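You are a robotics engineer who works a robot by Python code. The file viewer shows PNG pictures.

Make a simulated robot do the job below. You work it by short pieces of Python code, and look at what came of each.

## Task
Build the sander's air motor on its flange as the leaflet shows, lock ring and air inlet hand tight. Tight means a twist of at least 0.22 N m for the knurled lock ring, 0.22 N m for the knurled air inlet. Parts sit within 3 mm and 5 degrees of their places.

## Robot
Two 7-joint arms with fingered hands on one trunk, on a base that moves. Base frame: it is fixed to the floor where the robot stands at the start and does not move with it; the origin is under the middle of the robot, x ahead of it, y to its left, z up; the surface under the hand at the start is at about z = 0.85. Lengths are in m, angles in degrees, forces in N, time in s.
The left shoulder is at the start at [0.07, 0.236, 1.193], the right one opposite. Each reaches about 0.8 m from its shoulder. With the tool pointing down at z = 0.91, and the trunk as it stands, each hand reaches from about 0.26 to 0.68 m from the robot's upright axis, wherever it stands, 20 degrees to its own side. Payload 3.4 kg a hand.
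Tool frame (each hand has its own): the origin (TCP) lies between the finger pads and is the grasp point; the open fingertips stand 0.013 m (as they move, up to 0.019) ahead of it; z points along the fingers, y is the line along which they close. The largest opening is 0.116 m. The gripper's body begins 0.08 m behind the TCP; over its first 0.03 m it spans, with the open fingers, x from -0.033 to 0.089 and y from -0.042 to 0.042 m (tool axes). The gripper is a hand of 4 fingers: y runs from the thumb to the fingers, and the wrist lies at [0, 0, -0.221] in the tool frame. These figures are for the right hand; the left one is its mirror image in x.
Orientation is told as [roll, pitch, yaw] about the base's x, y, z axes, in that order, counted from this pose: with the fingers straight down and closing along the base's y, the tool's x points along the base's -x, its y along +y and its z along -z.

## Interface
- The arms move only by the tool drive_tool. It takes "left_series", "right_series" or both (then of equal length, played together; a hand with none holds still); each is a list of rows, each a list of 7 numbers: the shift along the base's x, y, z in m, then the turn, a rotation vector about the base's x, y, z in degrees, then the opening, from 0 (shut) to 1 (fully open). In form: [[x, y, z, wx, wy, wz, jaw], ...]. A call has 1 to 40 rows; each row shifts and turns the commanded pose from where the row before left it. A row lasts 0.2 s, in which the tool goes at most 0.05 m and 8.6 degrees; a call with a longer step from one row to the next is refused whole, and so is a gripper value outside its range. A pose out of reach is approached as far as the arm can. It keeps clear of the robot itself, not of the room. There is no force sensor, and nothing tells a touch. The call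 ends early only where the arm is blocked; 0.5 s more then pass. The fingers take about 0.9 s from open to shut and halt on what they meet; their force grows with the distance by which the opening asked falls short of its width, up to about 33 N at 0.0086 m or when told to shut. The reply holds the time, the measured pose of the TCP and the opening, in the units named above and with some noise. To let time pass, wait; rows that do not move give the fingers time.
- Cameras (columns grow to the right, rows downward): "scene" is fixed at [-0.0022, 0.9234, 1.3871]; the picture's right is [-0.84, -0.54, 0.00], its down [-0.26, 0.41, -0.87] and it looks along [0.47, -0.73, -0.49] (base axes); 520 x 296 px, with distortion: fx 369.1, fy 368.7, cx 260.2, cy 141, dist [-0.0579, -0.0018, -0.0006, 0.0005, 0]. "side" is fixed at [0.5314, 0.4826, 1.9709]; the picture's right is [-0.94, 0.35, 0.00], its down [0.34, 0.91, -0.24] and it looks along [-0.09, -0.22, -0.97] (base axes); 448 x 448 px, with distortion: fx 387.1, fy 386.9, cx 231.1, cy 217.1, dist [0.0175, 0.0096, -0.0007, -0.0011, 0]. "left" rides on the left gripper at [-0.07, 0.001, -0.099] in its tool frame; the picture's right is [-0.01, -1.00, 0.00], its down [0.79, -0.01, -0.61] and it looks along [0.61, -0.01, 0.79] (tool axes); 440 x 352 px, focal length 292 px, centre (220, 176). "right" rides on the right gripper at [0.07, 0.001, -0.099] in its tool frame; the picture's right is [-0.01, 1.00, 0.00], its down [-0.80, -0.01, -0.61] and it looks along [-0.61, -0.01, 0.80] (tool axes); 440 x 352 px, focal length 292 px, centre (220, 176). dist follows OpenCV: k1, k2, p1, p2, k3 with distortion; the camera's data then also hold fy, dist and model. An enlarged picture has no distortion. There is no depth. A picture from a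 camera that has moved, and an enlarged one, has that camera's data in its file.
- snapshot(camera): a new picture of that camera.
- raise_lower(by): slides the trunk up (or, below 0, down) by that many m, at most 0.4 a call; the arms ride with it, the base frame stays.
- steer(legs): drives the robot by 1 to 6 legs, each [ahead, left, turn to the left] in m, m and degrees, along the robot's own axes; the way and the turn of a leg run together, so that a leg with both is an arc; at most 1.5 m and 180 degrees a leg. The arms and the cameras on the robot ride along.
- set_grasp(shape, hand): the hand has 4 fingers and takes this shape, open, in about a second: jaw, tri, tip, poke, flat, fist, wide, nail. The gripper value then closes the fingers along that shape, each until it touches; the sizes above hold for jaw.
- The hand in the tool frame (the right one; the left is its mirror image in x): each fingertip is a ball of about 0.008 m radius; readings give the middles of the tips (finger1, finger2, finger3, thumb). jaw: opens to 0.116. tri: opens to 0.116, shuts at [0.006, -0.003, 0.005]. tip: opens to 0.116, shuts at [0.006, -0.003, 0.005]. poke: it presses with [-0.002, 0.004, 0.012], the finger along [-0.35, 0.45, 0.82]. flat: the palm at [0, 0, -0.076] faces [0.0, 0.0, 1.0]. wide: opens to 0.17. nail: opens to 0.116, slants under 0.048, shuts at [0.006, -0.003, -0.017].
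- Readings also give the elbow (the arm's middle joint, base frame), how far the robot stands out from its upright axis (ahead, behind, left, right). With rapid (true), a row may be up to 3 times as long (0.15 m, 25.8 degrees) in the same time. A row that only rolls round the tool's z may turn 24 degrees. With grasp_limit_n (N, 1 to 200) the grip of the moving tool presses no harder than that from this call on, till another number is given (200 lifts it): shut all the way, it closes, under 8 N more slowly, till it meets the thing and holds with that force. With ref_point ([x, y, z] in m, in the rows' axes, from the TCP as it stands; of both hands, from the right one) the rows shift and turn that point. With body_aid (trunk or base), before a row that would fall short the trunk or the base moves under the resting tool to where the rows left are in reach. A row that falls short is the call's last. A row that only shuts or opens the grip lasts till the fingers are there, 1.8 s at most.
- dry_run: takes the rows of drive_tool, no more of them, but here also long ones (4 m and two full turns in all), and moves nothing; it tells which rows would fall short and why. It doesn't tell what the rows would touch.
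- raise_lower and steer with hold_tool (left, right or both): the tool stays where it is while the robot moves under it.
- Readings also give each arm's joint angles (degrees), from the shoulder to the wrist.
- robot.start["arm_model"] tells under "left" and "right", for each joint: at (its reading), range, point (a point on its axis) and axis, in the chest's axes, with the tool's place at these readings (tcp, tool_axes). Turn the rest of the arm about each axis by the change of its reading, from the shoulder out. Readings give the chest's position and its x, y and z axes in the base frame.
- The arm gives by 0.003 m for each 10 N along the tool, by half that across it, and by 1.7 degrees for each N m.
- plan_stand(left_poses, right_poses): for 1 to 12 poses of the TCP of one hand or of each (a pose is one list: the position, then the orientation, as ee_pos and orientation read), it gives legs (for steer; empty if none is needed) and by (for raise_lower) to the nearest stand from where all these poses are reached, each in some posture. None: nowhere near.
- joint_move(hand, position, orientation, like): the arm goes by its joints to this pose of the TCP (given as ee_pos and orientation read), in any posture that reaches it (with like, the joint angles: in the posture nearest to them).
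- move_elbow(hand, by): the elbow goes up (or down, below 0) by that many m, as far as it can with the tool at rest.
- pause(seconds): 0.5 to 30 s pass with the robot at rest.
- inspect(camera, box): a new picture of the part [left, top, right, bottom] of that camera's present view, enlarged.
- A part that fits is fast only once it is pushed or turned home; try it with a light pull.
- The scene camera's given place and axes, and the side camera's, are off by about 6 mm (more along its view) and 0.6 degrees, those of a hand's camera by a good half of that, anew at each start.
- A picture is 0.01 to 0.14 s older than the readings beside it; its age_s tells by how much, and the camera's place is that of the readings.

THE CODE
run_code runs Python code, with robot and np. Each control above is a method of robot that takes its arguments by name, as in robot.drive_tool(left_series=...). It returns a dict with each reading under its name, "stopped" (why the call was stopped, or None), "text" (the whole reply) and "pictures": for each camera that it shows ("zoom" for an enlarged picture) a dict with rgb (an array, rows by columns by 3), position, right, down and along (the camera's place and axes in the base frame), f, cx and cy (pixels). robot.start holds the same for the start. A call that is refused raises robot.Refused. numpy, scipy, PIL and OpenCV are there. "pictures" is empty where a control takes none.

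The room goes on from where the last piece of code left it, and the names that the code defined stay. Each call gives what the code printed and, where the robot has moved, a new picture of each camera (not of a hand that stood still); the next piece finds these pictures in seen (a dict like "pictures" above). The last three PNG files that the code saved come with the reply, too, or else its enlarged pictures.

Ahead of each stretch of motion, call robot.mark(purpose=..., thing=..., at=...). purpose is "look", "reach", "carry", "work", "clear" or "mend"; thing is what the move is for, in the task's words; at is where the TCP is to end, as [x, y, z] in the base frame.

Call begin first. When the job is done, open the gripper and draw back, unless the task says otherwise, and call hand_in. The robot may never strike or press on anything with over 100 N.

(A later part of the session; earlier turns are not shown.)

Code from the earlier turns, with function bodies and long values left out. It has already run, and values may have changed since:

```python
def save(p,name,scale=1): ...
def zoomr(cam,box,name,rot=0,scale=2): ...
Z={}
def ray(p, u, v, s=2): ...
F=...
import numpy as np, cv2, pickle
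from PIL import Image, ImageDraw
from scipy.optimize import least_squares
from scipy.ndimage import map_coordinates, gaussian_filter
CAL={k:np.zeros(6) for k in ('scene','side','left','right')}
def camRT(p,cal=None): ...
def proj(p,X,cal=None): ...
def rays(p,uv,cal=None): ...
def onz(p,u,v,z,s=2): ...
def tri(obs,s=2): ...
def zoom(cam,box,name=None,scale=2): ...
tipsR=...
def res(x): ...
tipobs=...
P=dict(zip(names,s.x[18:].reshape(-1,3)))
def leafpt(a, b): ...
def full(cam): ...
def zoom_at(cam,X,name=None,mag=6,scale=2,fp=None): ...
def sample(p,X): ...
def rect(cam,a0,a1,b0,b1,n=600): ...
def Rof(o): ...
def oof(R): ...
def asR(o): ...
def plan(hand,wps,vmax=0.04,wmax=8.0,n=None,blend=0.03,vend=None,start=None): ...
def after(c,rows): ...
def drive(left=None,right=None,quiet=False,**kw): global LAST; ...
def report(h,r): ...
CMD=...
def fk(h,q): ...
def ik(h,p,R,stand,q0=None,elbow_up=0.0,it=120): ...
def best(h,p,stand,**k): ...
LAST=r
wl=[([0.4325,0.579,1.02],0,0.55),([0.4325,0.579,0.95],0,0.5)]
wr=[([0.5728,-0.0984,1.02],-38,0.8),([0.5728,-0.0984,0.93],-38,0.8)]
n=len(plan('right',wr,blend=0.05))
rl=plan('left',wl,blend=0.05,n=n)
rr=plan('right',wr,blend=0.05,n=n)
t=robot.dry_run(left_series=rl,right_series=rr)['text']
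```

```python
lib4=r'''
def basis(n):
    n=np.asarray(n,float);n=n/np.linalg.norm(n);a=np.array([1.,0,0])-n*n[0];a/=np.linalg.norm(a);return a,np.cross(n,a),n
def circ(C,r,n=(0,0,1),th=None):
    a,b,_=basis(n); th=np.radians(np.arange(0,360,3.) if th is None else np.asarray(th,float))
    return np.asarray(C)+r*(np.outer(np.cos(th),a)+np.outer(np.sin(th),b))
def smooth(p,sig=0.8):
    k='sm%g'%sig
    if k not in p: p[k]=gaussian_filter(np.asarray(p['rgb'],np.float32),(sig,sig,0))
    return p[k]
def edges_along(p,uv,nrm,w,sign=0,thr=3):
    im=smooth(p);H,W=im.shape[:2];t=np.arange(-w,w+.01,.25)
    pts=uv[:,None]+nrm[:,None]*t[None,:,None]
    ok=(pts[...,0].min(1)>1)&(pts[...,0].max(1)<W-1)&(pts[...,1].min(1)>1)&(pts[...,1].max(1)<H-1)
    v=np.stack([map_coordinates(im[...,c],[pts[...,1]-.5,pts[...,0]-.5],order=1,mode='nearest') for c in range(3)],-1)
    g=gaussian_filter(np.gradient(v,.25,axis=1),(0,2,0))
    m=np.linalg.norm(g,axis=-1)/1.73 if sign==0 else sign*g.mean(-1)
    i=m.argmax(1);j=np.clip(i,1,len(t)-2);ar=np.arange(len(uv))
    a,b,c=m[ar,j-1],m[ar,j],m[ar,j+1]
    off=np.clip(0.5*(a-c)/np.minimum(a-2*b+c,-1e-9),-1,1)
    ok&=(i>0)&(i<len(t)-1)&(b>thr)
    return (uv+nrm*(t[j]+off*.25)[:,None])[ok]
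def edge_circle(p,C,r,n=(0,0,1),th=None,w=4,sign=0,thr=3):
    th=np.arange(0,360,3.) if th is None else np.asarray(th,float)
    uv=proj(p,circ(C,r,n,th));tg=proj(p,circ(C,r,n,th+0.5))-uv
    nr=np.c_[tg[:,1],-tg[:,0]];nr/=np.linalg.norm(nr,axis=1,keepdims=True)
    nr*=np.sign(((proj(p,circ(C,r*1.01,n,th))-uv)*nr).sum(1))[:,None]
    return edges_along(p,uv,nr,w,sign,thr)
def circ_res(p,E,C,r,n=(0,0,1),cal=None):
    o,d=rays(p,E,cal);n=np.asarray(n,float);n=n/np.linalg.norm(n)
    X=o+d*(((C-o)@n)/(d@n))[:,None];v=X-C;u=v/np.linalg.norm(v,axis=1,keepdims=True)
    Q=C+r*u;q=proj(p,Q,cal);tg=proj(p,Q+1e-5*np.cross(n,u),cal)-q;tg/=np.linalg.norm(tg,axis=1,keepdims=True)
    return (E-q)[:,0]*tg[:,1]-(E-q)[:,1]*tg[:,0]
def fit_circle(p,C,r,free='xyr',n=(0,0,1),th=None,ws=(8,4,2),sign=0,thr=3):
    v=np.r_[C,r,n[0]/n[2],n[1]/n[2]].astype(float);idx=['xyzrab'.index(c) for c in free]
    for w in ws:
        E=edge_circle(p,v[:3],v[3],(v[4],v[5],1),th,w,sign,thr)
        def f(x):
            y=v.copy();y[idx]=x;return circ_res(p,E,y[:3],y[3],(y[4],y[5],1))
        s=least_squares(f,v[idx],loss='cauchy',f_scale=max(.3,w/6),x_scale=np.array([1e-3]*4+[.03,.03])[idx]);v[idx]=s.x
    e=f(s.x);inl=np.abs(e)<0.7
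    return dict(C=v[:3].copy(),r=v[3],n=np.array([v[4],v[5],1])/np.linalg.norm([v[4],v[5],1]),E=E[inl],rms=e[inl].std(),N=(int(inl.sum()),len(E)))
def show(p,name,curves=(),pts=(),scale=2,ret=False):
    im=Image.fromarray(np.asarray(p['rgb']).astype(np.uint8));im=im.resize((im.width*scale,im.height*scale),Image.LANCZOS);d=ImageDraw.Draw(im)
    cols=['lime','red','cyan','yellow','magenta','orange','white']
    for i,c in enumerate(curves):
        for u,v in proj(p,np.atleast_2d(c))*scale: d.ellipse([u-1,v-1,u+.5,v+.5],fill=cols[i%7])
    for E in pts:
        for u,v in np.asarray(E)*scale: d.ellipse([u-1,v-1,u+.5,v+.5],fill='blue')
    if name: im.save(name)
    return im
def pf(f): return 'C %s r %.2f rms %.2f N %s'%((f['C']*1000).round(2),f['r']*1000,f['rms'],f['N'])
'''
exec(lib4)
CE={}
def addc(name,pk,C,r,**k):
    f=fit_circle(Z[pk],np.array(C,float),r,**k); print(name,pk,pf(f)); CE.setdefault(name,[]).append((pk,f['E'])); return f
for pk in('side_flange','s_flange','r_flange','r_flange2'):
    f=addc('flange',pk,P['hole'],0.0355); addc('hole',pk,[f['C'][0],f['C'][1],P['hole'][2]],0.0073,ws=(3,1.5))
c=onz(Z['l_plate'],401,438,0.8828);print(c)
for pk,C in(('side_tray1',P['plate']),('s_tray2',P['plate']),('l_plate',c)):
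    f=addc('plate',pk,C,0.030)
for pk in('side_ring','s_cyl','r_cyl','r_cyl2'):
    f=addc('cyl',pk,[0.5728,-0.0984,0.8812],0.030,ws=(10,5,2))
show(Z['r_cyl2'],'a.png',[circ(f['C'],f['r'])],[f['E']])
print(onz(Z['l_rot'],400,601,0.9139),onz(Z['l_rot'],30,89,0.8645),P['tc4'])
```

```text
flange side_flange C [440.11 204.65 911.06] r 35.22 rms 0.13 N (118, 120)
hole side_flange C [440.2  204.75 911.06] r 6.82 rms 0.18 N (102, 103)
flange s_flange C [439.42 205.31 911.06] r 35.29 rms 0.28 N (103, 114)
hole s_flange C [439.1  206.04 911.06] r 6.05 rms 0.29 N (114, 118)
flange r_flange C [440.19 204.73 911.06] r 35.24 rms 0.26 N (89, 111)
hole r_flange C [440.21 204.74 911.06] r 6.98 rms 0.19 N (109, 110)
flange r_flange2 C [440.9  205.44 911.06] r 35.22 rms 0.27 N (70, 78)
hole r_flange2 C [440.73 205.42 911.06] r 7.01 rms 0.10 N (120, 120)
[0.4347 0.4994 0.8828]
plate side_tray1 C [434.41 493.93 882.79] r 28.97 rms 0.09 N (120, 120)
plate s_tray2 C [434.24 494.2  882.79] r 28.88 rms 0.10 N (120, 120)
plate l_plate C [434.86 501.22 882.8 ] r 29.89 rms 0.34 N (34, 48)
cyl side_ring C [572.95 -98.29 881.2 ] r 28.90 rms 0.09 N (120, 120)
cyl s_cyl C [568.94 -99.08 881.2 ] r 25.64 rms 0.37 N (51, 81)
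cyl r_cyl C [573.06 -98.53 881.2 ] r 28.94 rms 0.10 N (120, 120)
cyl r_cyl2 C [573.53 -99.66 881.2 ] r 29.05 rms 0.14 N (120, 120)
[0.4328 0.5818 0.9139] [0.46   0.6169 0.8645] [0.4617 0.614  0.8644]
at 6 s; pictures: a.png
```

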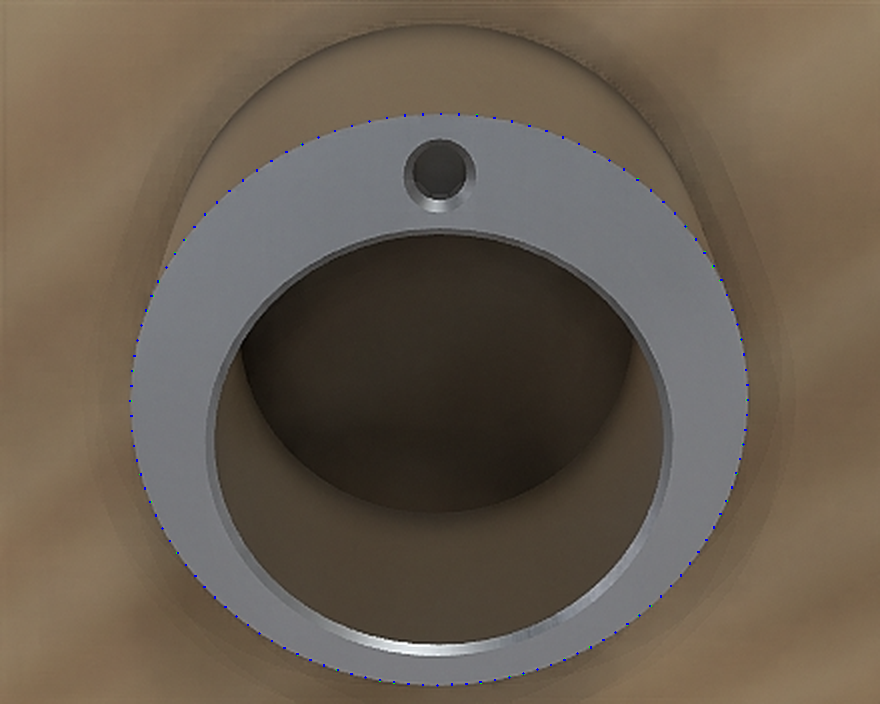

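```python
CE['plate']=CE['plate'][:2]; addc('plate','l_plate',[0.4346,0.4994,0.8828],0.0292,ws=(12,6,3,2))
CE['cyl']=[c for c in CE['cyl'] if c[0]!='s_cyl']; addc('cyl','s_cyl',[0.5729,-0.0984,0.8812],0.029,ws=(2,1.5))
CE['hole']=[c for c in CE['hole'] if c[0] in('r_flange','r_flange2')]
F['tc4'].append((Z['l_rot'],30,89)); F['rotortop'].append((Z['l_rot'],400,601)); F['tc5'].append((Z['l_van'],47,117)); F['tc6'].append((Z['l_van'],111,473))
F['v5'].append((Z['l_van'],366,441)); F['v4'].append((Z['l_van'],727,437))
F['pintop'].append((Z['r_flange2'],282,235)); F['pinbot'].append((Z['r_flange2'],282,181.5)); F['scr_pm'].append((Z['r_flange2'],132,472)); F['scr_pp'].append((Z['r_flange2'],742,452))
F['tc1'].append((Z['r_blue'],57,368)); F['blue'].append((Z['r_blue'],504,114))
F['leaf_br'].append((Z['r_leaf2'],107,68)); F['leaf_bl'].append((Z['r_leaf2'],807,46)); F['leaf_tr'].append((Z['r_leaf2'],53,599))
F['cylhole'].append((Z['r_cyl2'],440,174.5))
del F['hole'],F['plate']
CI={'flange':np.r_[P['hole'],0.03525],'hole':np.r_[P['hole'],0.007],'plate':np.r_[P['plate'],0.029],'cyl':np.r_[0.5729,-0.0984,0.8812,0.029]}
def posekey(p): return (p['cam'],)+tuple(np.round(p['position'],5))
from scipy.sparse import lil_matrix
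def BA(verbose=True):
    global P
    names=list(F);cn=list(CE);cams=['scene','side','left','right']
    pics=[p for k in names for p,_,_ in F[k]]+[Z[pk] for k in cn for pk,_ in CE[k]]
    keys=sorted({posekey(p) for p in pics if p['cam'] in('left','right')})
    x0=np.concatenate([CAL[c] for c in cams]+[P[k] if k in P else tri(F[k])[0] for k in names]+[CI[k] for k in cn]+[np.zeros(6*len(keys))])
    a=24;b=a+3*len(names);c_=b+4*len(cn)
    def unpack(x):
        cal={c:x[6*i:6*i+6] for i,c in enumerate(cams)};X=dict(zip(names,x[a:b].reshape(-1,3)));C=dict(zip(cn,x[b:c_].reshape(-1,4)));D=dict(zip(keys,x[c_:].reshape(-1,6)))
        for p in pics:
            if p['cam'] in('left','right'): p['dpose']=D[posekey(p)]
        return cal,X,C,D
    def res(x):
        cal,X,C,D=unpack(x);r=[]
        for k in names:
            for p,u,v in F[k]: r.append((proj(p,X[k],cal)*2-[u,v])/(1.5 if k[0] not in 'vlr' else 2.5))
        for k in cn:
            for pk,E in CE[k]: r.append(circ_res(Z[pk],E[::4],C[k][:3],C[k][3],(0,0,1),cal)/0.5)
        for p,k,u,v in tipobs: r.append((proj(p,tipsR[k],cal)*2-[u,v])/8)
        for c in cams:
            s=1 if c in('scene','side') else .55
            r+=[cal[c][:3]/(np.array([.004,.004,.008])*s),cal[c][3:]/(np.radians(.45)*s)]
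        for d in D.values(): r+=[d[:3]/0.0005,d[3:]/np.radians(0.1)]
        for k in cn: X[k]=C[k][:3]
        def same(ks,ax,s=.0002):
            v=np.array([X[k][ax] for k in ks]); return (v-v.mean())/s
        r+=[same(['scr_pp','scr_mp','scr_mm','scr_pm'],2),same(['tc1','tc2','tc4','tc5'],2),same(['tc3','tc6'],2),same(['v1','v2','v3','v4','v5'],2),same(['hole','pinbot','flange'],2,1e-4),same(['leaf_tr','leaf_tl'],2),same(['leaf_br','leaf_bl'],2),same(['pintop','pinbot'],0),same(['pintop','pinbot'],1),same(['hole','flange'],0,1e-4),same(['hole','flange'],1,1e-4),same(['plate','platehole'],2),same(['cyl','cylhole'],2)]
        return np.concatenate(r)
    s=least_squares(res,x0,x_scale=1e-3,loss='soft_l1',f_scale=2,max_nfev=12)
    cal,X,C,D=unpack(s.x)
    for c in cams: CAL[c]=cal[c].copy()
    P.update(X);CI.update(C)
    cov=np.linalg.inv(s.jac.T@s.jac);sd=np.sqrt(np.diag(cov))
    print('cost',s.cost,len(s.fun))
    for i,c in enumerate(cams): print(c,(CAL[c][:3]*1000).round(2),np.degrees(CAL[c][3:]).round(2),'sd',(sd[6*i:6*i+3]*1000).round(2),np.degrees(sd[6*i+3:6*i+6]).round(2))
    for k,d in D.items(): print(k[0],np.array(k[1:]),(d[:3]*1000).round(2),np.degrees(d[3:]).round(2))
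    for k in cn: print(k,(CI[k]*1000).round(2))
    if verbose:
        for k in names: print(k,(P[k]*1000).round(2),tri(F[k])[1])
import time;t=time.time();BA();print(time.time()-t)
```

```text
plate l_plate C [434.4  499.42 882.8 ] r 28.14 rms 0.18 N (85, 85)
cyl s_cyl C [572.1  -97.53 881.2 ] r 28.87 rms 0.12 N (102, 102)
cost 142.2801514464728 605
scene [ 0.17 -2.26  9.55] [ 0.15 -0.26  0.25] sd [1.41 1.17 1.96] [0.07 0.09 0.09]
side [-1.2  -2.91 -1.1 ] [-0.03  0.18  0.05] sd [1.95 1.78 1.8 ] [0.1  0.11 0.1 ]
left [ 1.8   0.28 -1.44] [0.   0.02 0.01] sd [1.52 1.2  1.29] [0.17 0.17 0.14]
right [-0.16 -0.92  1.31] [-0.14  0.    0.28] sd [0.8  0.99 0.92] [0.11 0.1  0.11]
left [0.5013 0.5795 1.049 ] [ 0.65 -1.74  1.27] [-0.03 -0.    0.01]
right [0.3388 0.0439 1.3084] [0.3  0.04 0.11] [ 0.   -0.01 -0.  ]
right [0.3755 0.1816 1.3086] [-0.12 -0.58 -0.12] [-0.02  0.   -0.  ]
right [ 0.5162 -0.0557  1.0321] [-0.1   0.83 -0.35] [0.01 0.   0.  ]
flange [440.11 204.76 910.75  35.26]
hole [440.06 204.71 910.95   7.  ]
plate [434.43 494.33 882.54  28.79]
cyl [572.97 -98.49 880.84  28.98]
pintop [440.61 180.95 946.85] [0.15, 0.03, 0.02, 0.13]
pinbot [440.56 180.86 910.94] [0.16, 0.18, 0.21, 0.16]
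scr_pp [489.03 255.58 864.39] [0.31, 0.3, 0.17, 0.41]
scr_mp [389.3  253.45 864.52] [0.02, 0.02]
scr_mm [391.4  153.35 864.44] [0.24, 0.2, 0.18]
scr_pm [490.79 155.52 864.4 ] [0.38, 0.06, 0.38]
blue [436.1  409.23 886.65] [0.2, 0.02, 0.2]
platehole [412.04 501.66 882.73] [0.03, 0.03]
rotortop [432.54 578.87 913.89] [0.43, 0.38, 0.6]
v1 [374.34 408.72 885.56] [0.14, 0.14]
v2 [373.65 450.4  885.56] [0.14, 0.14]
v3 [372.89 492.36 885.55] [0.02, 0.02]
v4 [371.87 534.51 885.52] [0.34, 0.26, 0.53]
v5 [371.13 575.97 885.53] [0.17, 0.32, 0.48]
tc1 [466.63 375.24 864.52] [0.45, 0.35, 0.14]
tc2 [406.83 373.69 864.48] [0.12, 0.12]
tc3 [347.36 372.93 856.04] [0.01, 0.01]
tc4 [461.46 613.94 864.41] [0.42, 0.38, 0.7]
tc5 [401.66 612.87 864.5 ] [0.47, 0.31, 0.78]
tc6 [342.28 611.49 856.14] [0.44, 0.53, 0.93]
cylhole [554.34 -83.51 881.12] [0.15, 0.21, 0.4, 0.2]
houstop [397.04 -35.51 912.77] [0.23, 0.23]
leaf_tr [ 691.71   58.96 1114.9 ] [0.42, 0.54, 0.06, 0.49]
leaf_tl [ 683.82  478.36 1114.91] [0.18, 0.18]
leaf_br [540.59  57.16 857.16] [0.04, 0.68, 0.3, 0.99]
leaf_bl [532.55 475.01 857.14] [0.45, 0.17, 0.36]
11.984056234359741
at 6 s; pictures: none, as the robot has not moved
```

```python
_ls=least_squares
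def least_squares(f,x0,**k):
    if len(x0)>60:
        k.pop('loss',None);k.pop('f_scale',None)
    return _ls(f,x0,**k)
t=time.time();BA();print(time.time()-t)
```

```text
cost 45.20756155034858 605
scene [ 0.28 -2.39  8.78] [ 0.11 -0.24  0.22] sd [1.35 1.11 1.81] [0.06 0.08 0.09]
side [-2.27 -1.94 -1.11] [0.02 0.27 0.05] sd [1.87 1.69 1.69] [0.1  0.11 0.09]
left [ 2.33  1.29 -3.83] [0.12 0.01 0.32] sd [1.14 1.06 1.04] [0.15 0.14 0.13]
right [-0.33 -2.18  1.08] [-0.19  0.01  0.29] sd [0.76 0.93 0.88] [0.1 0.1 0.1]
left [0.5013 0.5795 1.049 ] [-0.02 -0.12  0.08] [-0.03 -0.02 -0.04]
right [0.3388 0.0439 1.3084] [ 0.22 -0.13 -0.04] [ 0.05 -0.03 -0.  ]
right [0.3755 0.1816 1.3086] [-0.23 -0.16  0.31] [-0.04 -0.01 -0.05]
right [ 0.5162 -0.0557  1.0321] [ 0.11  0.26 -0.34] [ 0.02 -0.    0.02]
flange [439.48 204.87 910.38  35.28]
hole [439.42 204.84 910.43   7.  ]
plate [433.88 494.42 882.31  28.95]
cyl [572.24 -98.35 880.5   28.95]
pintop [439.91 181.04 946.41] [0.2, 0.14, 0.1, 0.13]
pinbot [439.87 180.98 910.42] [0.22, 0.26, 0.28, 0.22]
scr_pp [488.35 255.72 864.01] [0.27, 0.29, 0.16, 0.37]
scr_mp [388.67 253.7  864.19] [0.01, 0.01]
scr_mm [390.72 153.46 864.09] [0.29, 0.2, 0.21]
scr_pm [489.99 155.71 864.02] [0.34, 0.08, 0.34]
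blue [435.48 409.61 886.54] [0.19, 0.06, 0.16]
platehole [411.51 502.02 882.38] [0.0, 0.0]
rotortop [432.26 579.25 913.24] [0.29, 0.15, 0.21]
v1 [373.72 409.16 885.45] [0.17, 0.17]
v2 [373.03 450.86 885.46] [0.17, 0.17]
v3 [372.27 492.84 885.45] [0.02, 0.02]
v4 [371.18 534.92 885.42] [0.29, 0.17, 0.25]
v5 [370.51 576.65 885.42] [0.21, 0.04, 0.19]
tc1 [466.15 375.47 864.2 ] [0.45, 0.37, 0.16]
tc2 [406.21 374.04 864.22] [0.1, 0.1]
tc3 [346.68 373.3  855.88] [0.02, 0.02]
tc4 [461.1  614.65 864.12] [0.21, 0.03, 0.19]
tc5 [401.19 613.39 864.18] [0.12, 0.08, 0.04]
tc6 [341.67 611.96 855.93] [0.09, 0.11, 0.11]
cylhole [553.61 -83.38 880.63] [0.18, 0.22, 0.45, 0.16]
houstop [396.2  -35.17 912.85] [0.25, 0.25]
leaf_tr [ 691.48   59.06 1114.27] [0.41, 0.51, 0.19, 0.18]
leaf_tl [ 683.86  478.75 1114.28] [0.21, 0.21]
leaf_br [539.51  56.96 856.86] [0.06, 0.72, 0.36, 1.07]
leaf_bl [531.9  475.57 856.86] [0.43, 0.2, 0.32]
7.607836961746216
at 6 s; pictures: none, as the robot has not moved
```

```python
robot.mark(purpose='reach',thing='rotor',at=[0.4323,0.5792,0.887])
rows=plan('left',[([0.4336,0.5790,0.887],0,0.42)],vmax=0.02)
r=drive(rows)
Z['l_rot2']=zoom('left',[130,70,310,214],'a.png')
p=Z['l_rot2']; print(p['position'])
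f=fit_circle(p,[0.4323,0.5792,0.9132],0.005,ws=(10,5,2)); print(pf(f))
show(p,'a.png',[circ(f['C'],f['r']),circ([0.4323,0.5792,0.894],0.02)],[f['E']])
Z['s_lf2']=zoom('scene',[120,200,220,270],'b.png')
```

```text
left t 7.9 cmd [0.4336 0.579  0.887 ] [0. 0. 0.] 0.42 | read [0.432, 0.5791, 0.888] [0.0, 0.2, 0.0] gap 0.0491 q [-26.1, 102.9, 3.9, 106.5, -84.6, 65.1, -71.2]
[0.5026 0.579  0.9859]
C [431.75 579.19 913.2 ] r 5.28 rms 0.34 N (46, 66)
at 8 s; pictures: scene, left, side, a.png, b.png
```

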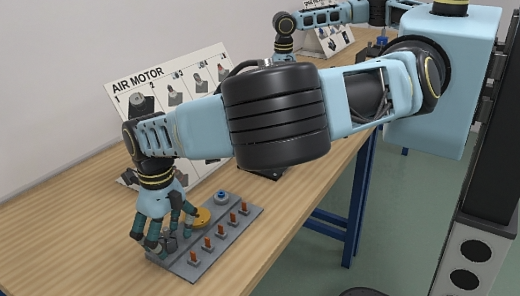

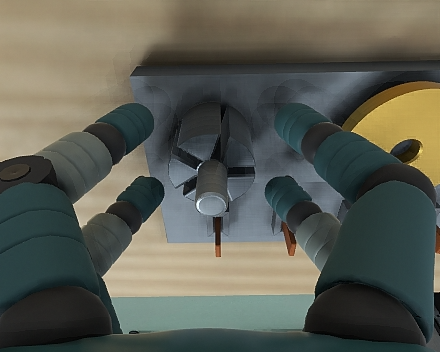

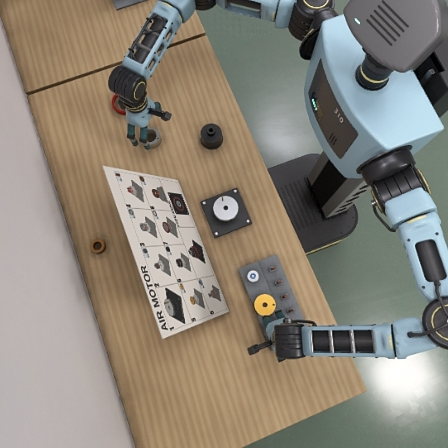

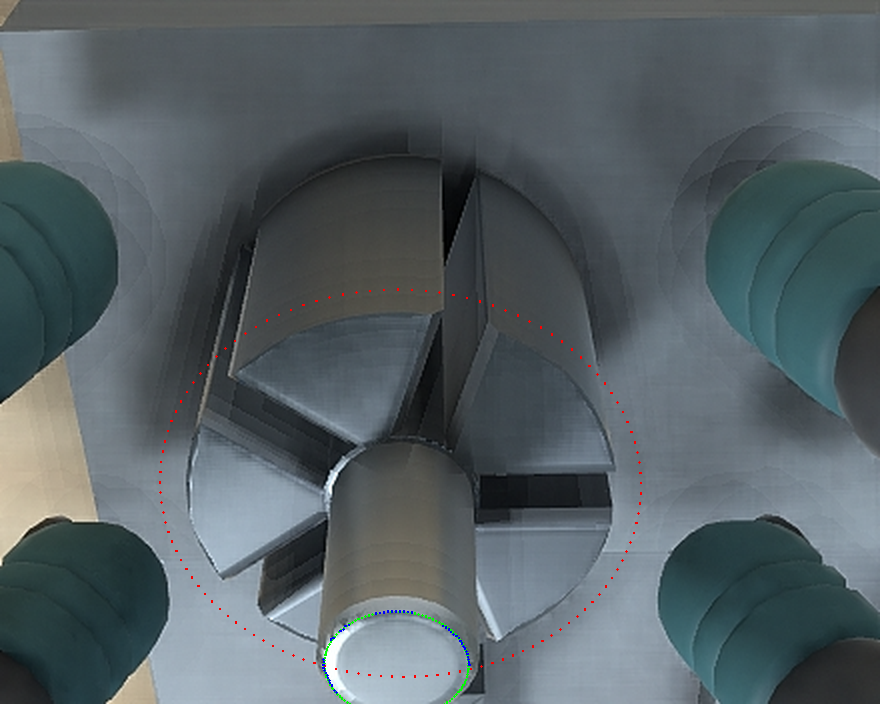

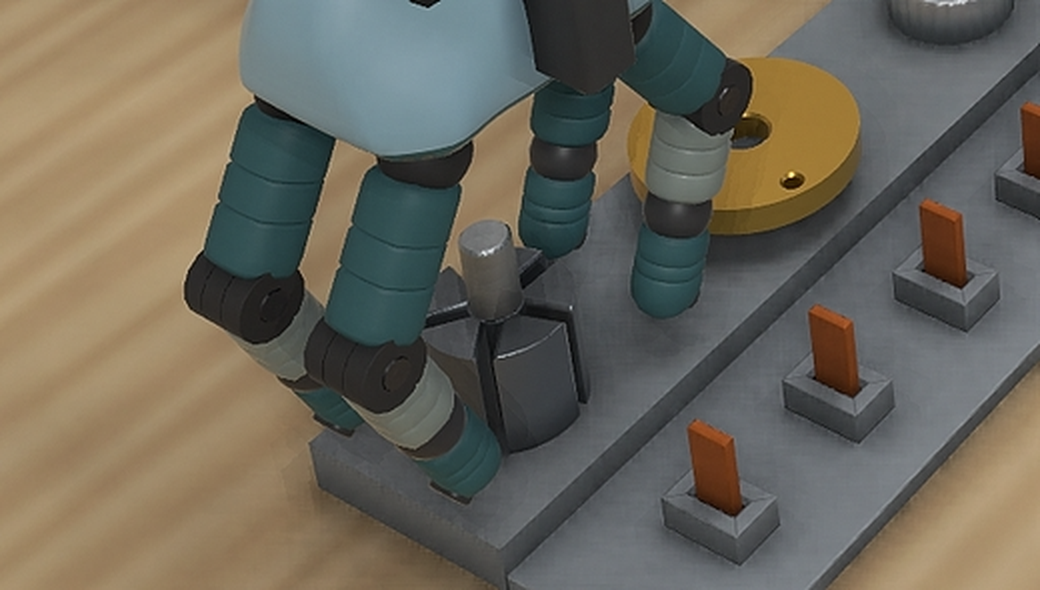

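```python
r=drive([[0,0.0006,0,0,0,0,0.33],[0,0,0,0,0,0,0.0]],grasp_limit_n=15)
print(r['left_fingertips'])
Z['l_rot3']=zoom('left',[130,80,310,224],'a.png')
```

```text
left t 10.0 cmd [0.4336 0.5796 0.887 ] [0. 0. 0.] 0.0 | read [0.4328, 0.5791, 0.8856] [-0.1, 0.2, 0.0] gap 0.0158 q [-25.9, 102.8, 3.7, 106.5, -84.8, 65.1, -71.3]
[[-0.0184, 0.0154, 0.0038], [0.0193, 0.0132, 0.0038], [0.0186, -0.0131, 0.0031], [-0.0189, -0.0153, 0.0033]]
at 10 s; pictures: scene, left, side, a.png
```

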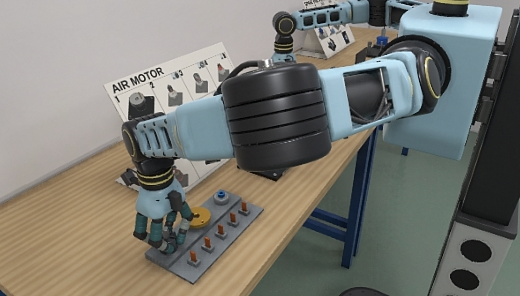

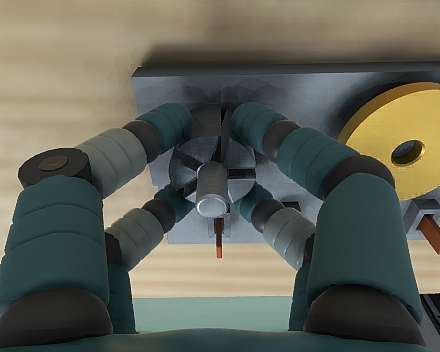

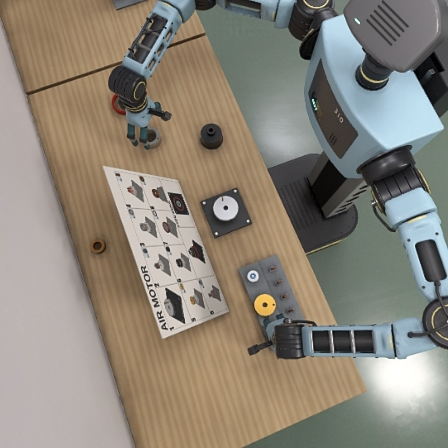

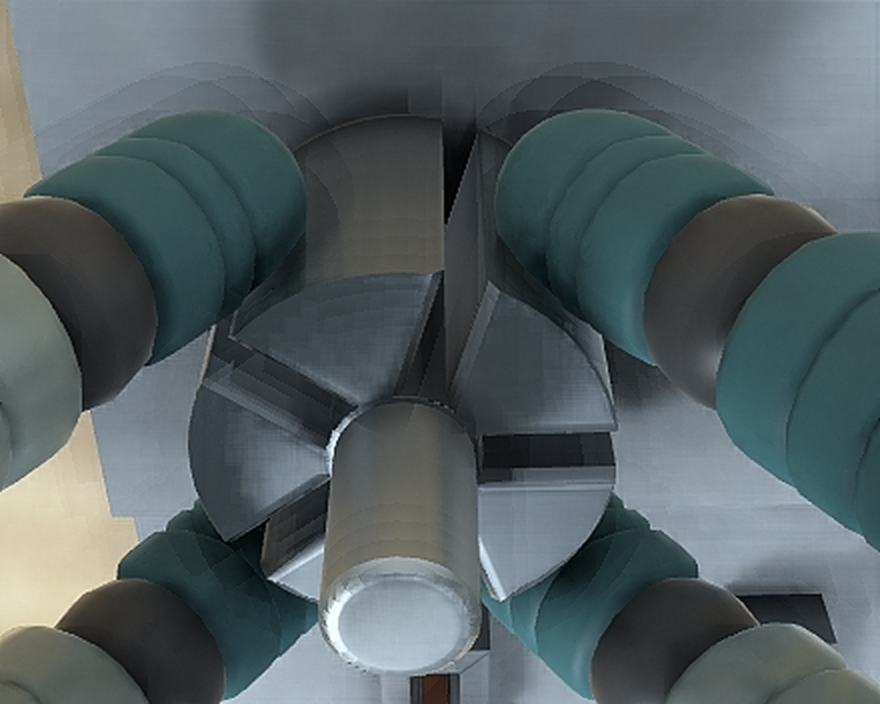

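```python
def ortho(p,C,z,half=0.025,n=700):
    g=np.linspace(half,-half,n); Yg,Xg=np.meshgrid(g,g)   # up = +x, left = +y
    return sample(p,np.stack([C[0]+Xg,C[1]+Yg,np.full_like(Xg,z)],-1))
a=onz(Z['l_rot'],480,486,0.893);b=onz(Z['l_rot'],588,485,0.893);c=onz(Z['l_rot'],480,519,0.893);d=onz(Z['l_rot'],590,518,0.893)
ang=np.degrees(np.arctan2(*(b-a+d-c)[1::-1])); pa=np.degrees(np.arctan2(*(P['pintop']/2+P['pinbot']/2-CI['flange'][:3])[1::-1]))
print(ang,pa,np.linalg.norm(a-c))
Image.fromarray(ortho(Z['l_rot'],P['rotortop'],0.894)).save('b.png')
yaw=round(float(np.clip(pa-ang,-4,4)),1)
robot.mark(purpose='carry',thing='rotor',at=[0.4395,0.2049,0.933])
r1=plan('left',[([0.4336,0.5796,0.905],0,0)],vmax=0.008,n=3)
c=after(CMD['left'],r1)
r2=plan('left',[([0.4336,0.5796,0.975],0,0),([0.4407,0.2052,0.985],yaw,0),([0.4407,0.2052,0.957],yaw,0)],start=c,blend=0.04,vmax=0.035)
t=robot.dry_run(left_series=r1+r2)['text']; print(t)
if t.startswith('every row'):
    r=drive(r1+r2); print(r['left_fingertips'])
    Z['l_h1']=zoom('left',[100,20,330,204+20],'a.png')
```

```text
-89.33889920208905 -89.00710249827814 0.003238416114307729
left hand would fall short: row 16, 17 (row 16: joint 1, 2 at its end (1 is at the shoulder); short by 0.004 m and 0.0 degrees; another posture of the arm reaches the last pose; with body_aid the robot looks for a place from which the rows are in reach)
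left fingertips at the last pose, as now bent (base frame): [[0.459, 0.222, 0.953], [0.421, 0.219, 0.953], [0.421, 0.193, 0.953], [0.459, 0.191, 0.953]]
at 10 s; pictures: scene, side, b.png
```

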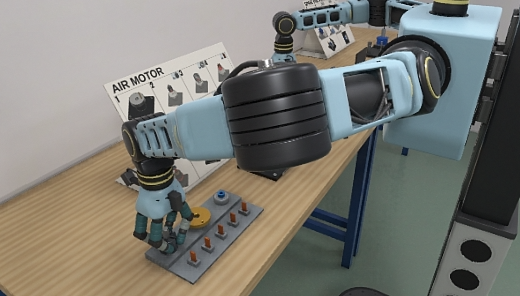

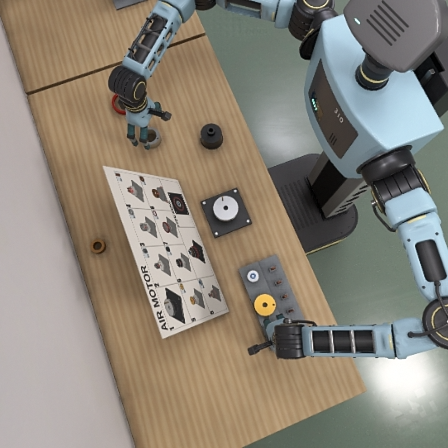

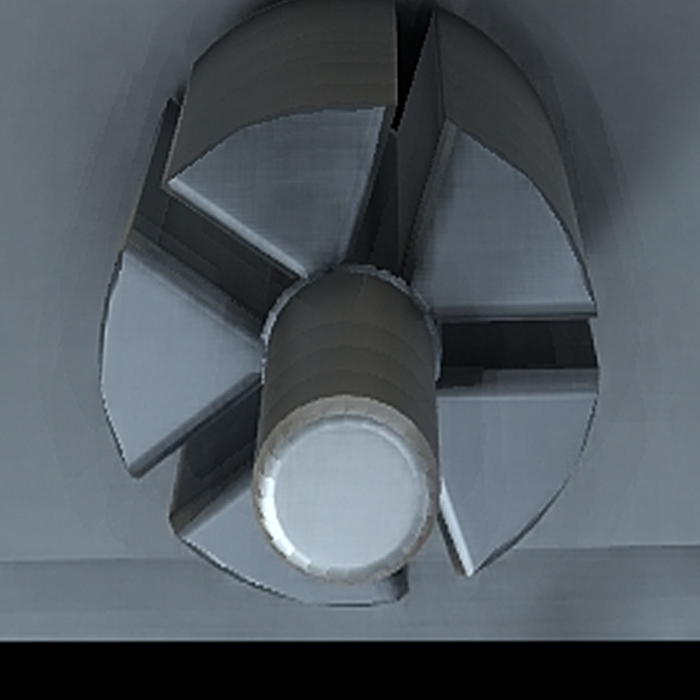

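```python
yaw=0.3
r1=plan('left',[([0.4336,0.5796,0.905],0,0)],vmax=0.008,n=3)
r1[-1][2]+=0
c=after(CMD['left'],r1)
r2=plan('left',[([0.4336,0.5796,0.95],0,0)],start=c,vmax=0.025)
r=drive(r1+r2); print(r['left_elbow'])
r=robot.move_elbow(hand='left',by=-0.10); print(r['stopped'],r['left_elbow']); report('left',r)
r2=plan('left',[([0.436,0.45,0.985],0,0),([0.4407,0.2052,0.985],yaw,0),([0.4407,0.2052,0.957],yaw,0)],blend=0.04,vmax=0.035)
t=robot.dry_run(left_series=r2)['text']; print(t)
```

```text
left t 11.9 cmd [0.4336 0.5796 0.95  ] [0. 0. 0.] 0.0 | read [0.4319, 0.5818, 0.9503] [-0.1, 0.2, 0.0] gap 0.0151 q [-6.1, 103.1, -5.3, 108.7, -81.0, 74.9, -72.4]
[0.1419, 0.6406, 1.2501]
None [0.133, 0.6424, 1.1522]
left t 13.2 cmd [0.4336 0.5796 0.95  ] [0. 0. 0.] 0.0 | read [0.4322, 0.5816, 0.9503] [-0.1, 0.2, 0.0] gap 0.0148 q [-1.9, 81.6, 3.7, 108.5, -97.3, 94.3, -72.1]
every row is in reach
left fingertips at the last pose, as now bent (base frame): [[0.458, 0.221, 0.953], [0.42, 0.217, 0.954], [0.42, 0.193, 0.954], [0.458, 0.192, 0.953]]
at 13 s; pictures: scene, left, side
```

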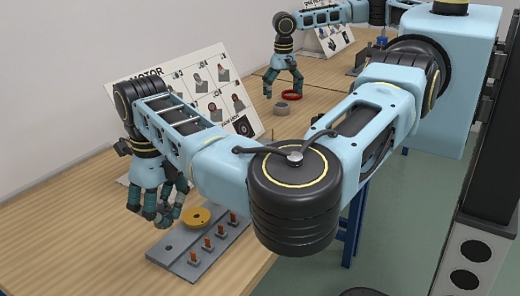

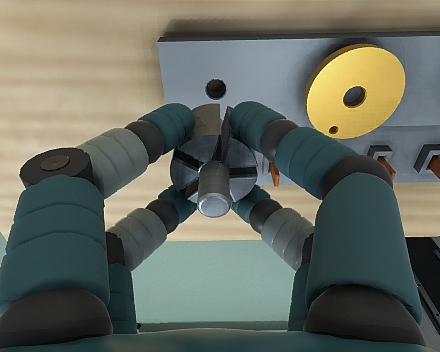

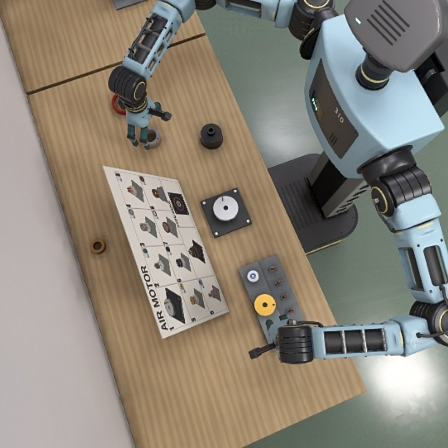

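```python
Z['l_rot4']=zoom('left',[130,80,310,224],'a.png')
Z['l_plate2']=zoom('left',[290,30,430,142])
Z['s_rot4']=zoom('scene',[120,180,210,250],'b.png')
Z['l_tr2']=zoom('left',[150,25,290,137],'c.png')
print(Z['l_rot4']['position'],Z['l_rot4']['along'],Z['l_rot4']['right']); print(r['left_fingertips'])
```

```text
[0.5026 0.58   1.0486] [-0.608  -0.0069 -0.7939] [ 0.0097 -1.      0.0013]
[[-0.0187, 0.0151, 0.0044], [0.0184, 0.0124, 0.0028], [0.0186, -0.0126, 0.0033], [-0.0195, -0.0135, 0.0036]]
at 13 s; pictures: a.png, b.png, c.png
```

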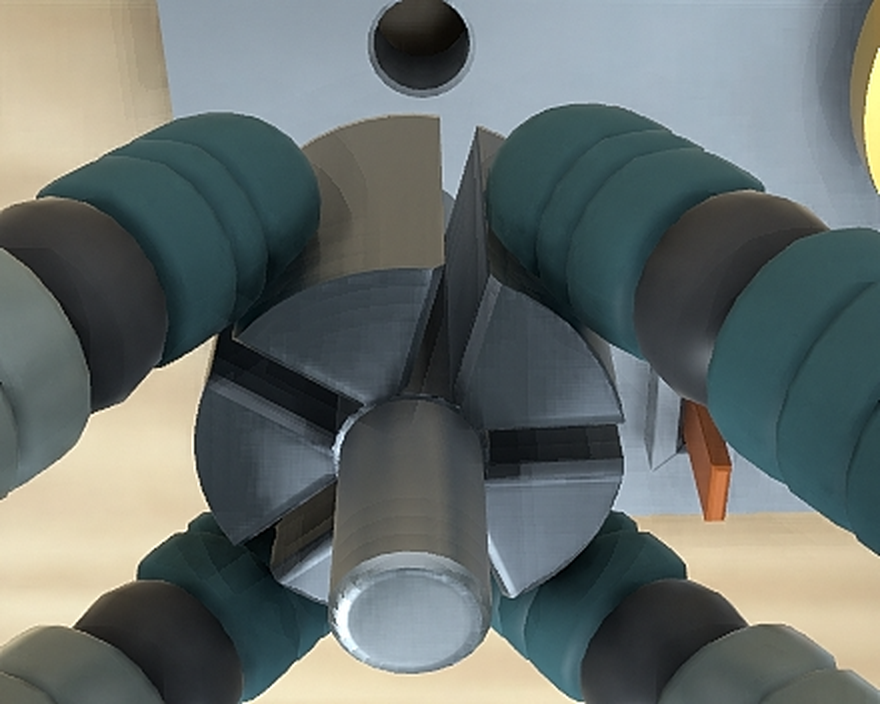

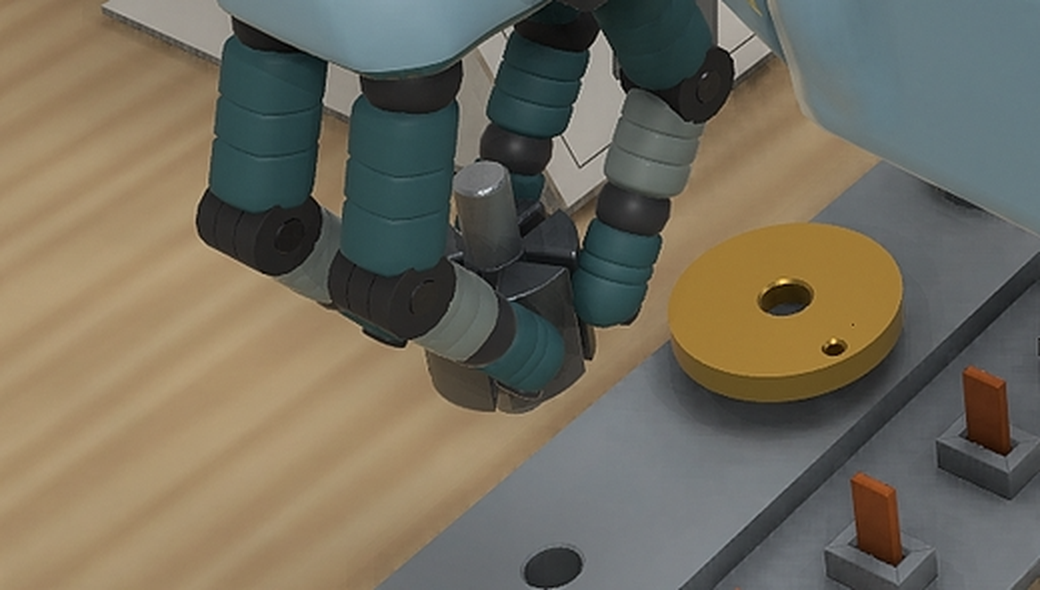

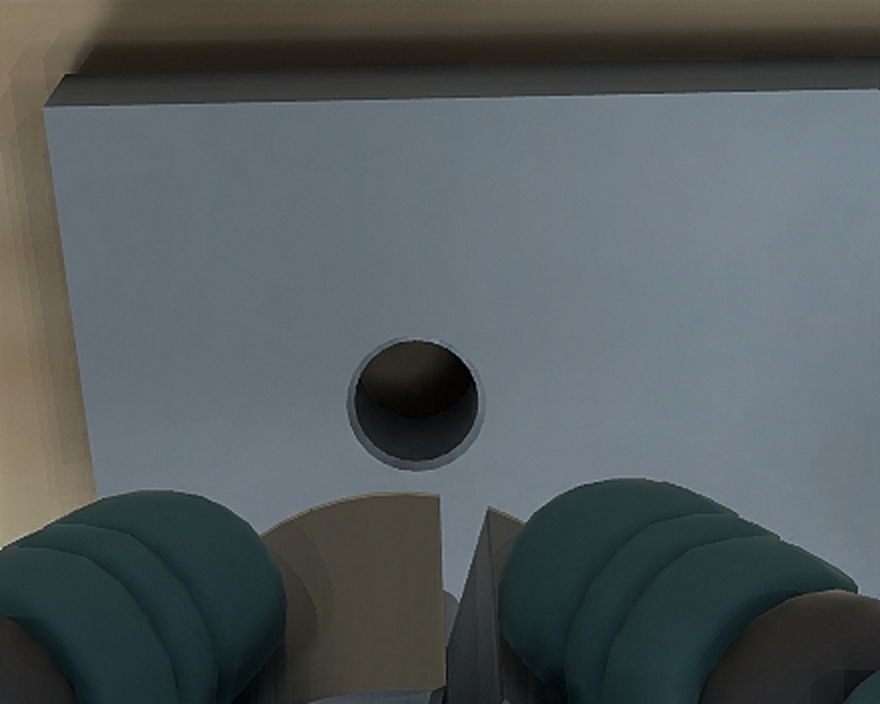

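```python
r=drive(r2); print(r['left_fingertips'])
Z['l_h1']=zoom('left',[110,35,330,211],'a.png')
Z['l_h1b']=zoom('left',[160,85,270,173],'b.png')
Z['s_h1']=zoom_at('scene',[0.44,0.205,0.93],'c.png')
print(Z['l_h1']['position'])
```

```text
left t 17.2 cmd [0.4407 0.2052 0.957 ] [0.  0.  0.3] 0.0 | read [0.4391, 0.2054, 0.9587] [0.0, 0.2, 0.0] gap 0.0 q [74.5, 31.7, -76.6, 112.3, -100.5, 99.5, -11.8]
[[-0.018, 0.005, 0.0039], [0.0186, 0.0051, 0.0041], [0.019, -0.0055, 0.0041], [-0.0188, -0.0049, 0.0043]]
[0.5088 0.2054 1.0576]
at 17 s; pictures: scene, left, side, a.png, b.png, c.png
```

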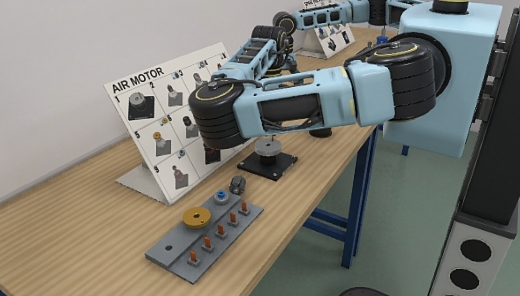

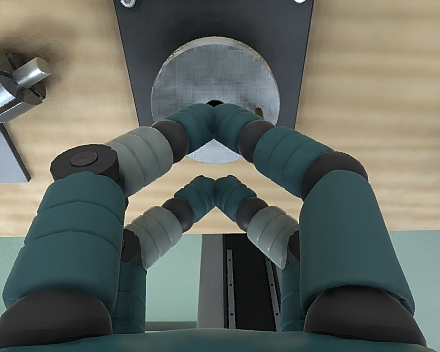

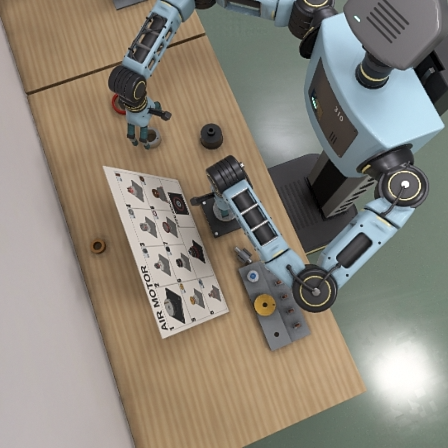

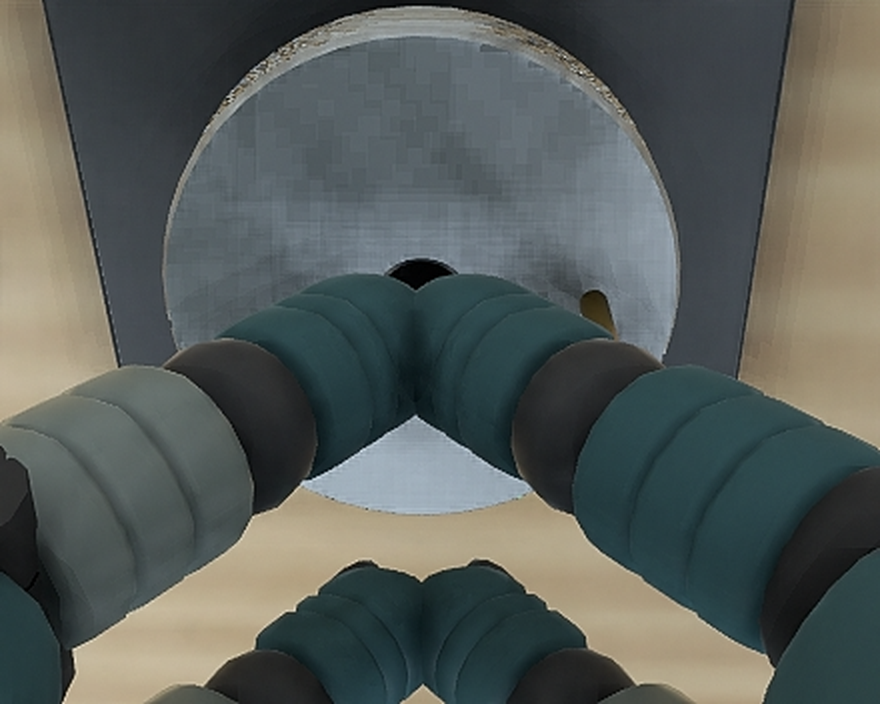

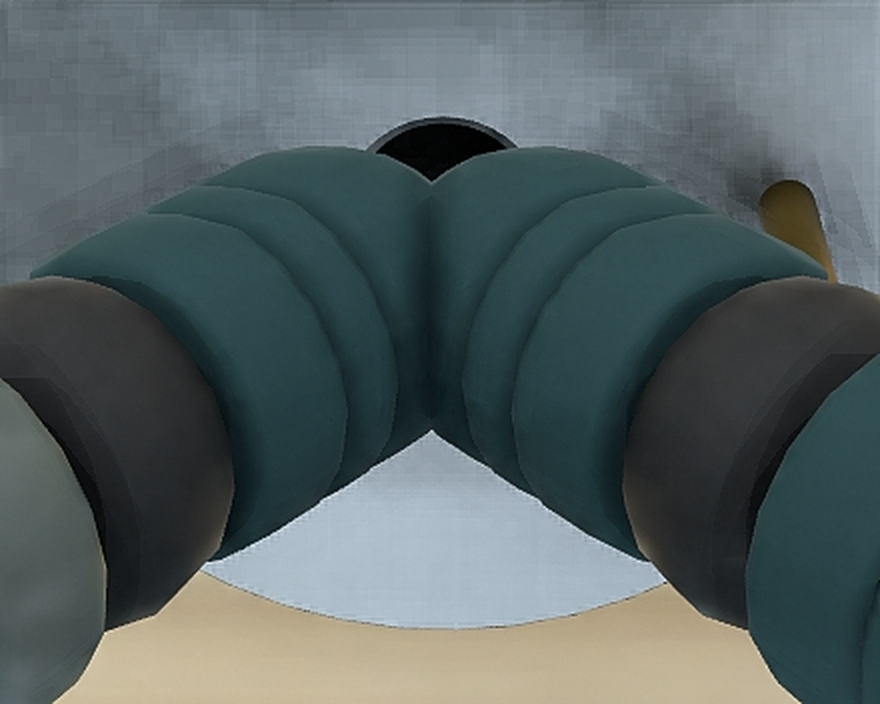

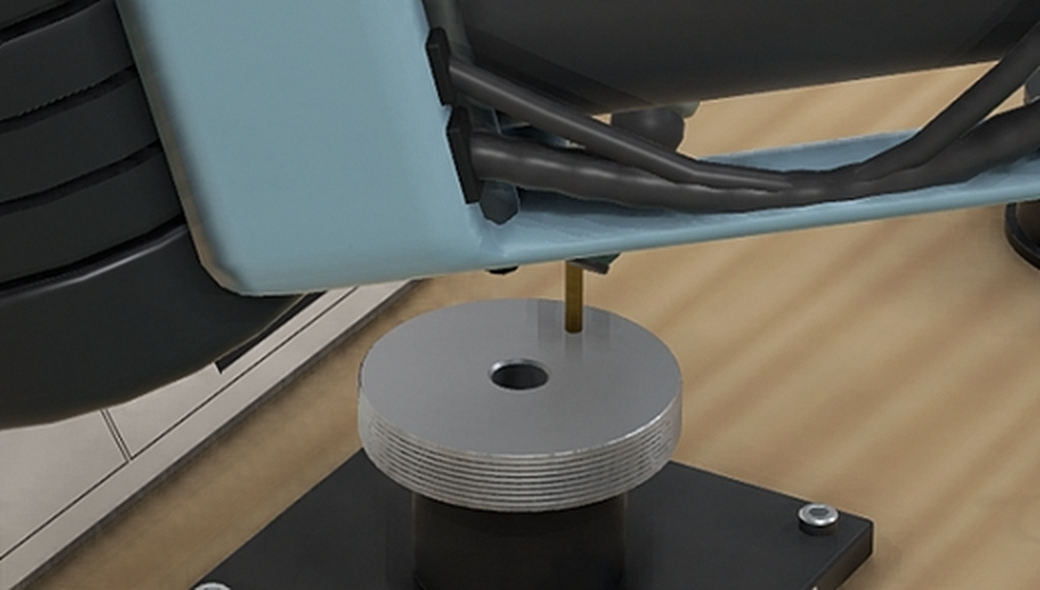

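```python
Z['l_d1']=zoom('left',[0,35,120,131],'a.png')
Z['s_d1']=zoom('scene',[195,162,281,212],'b.png')
Z['side_d1']=zoom('side',[215,228,290,303],'c.png')
```

```text
at 17 s; pictures: a.png, b.png, c.png
```

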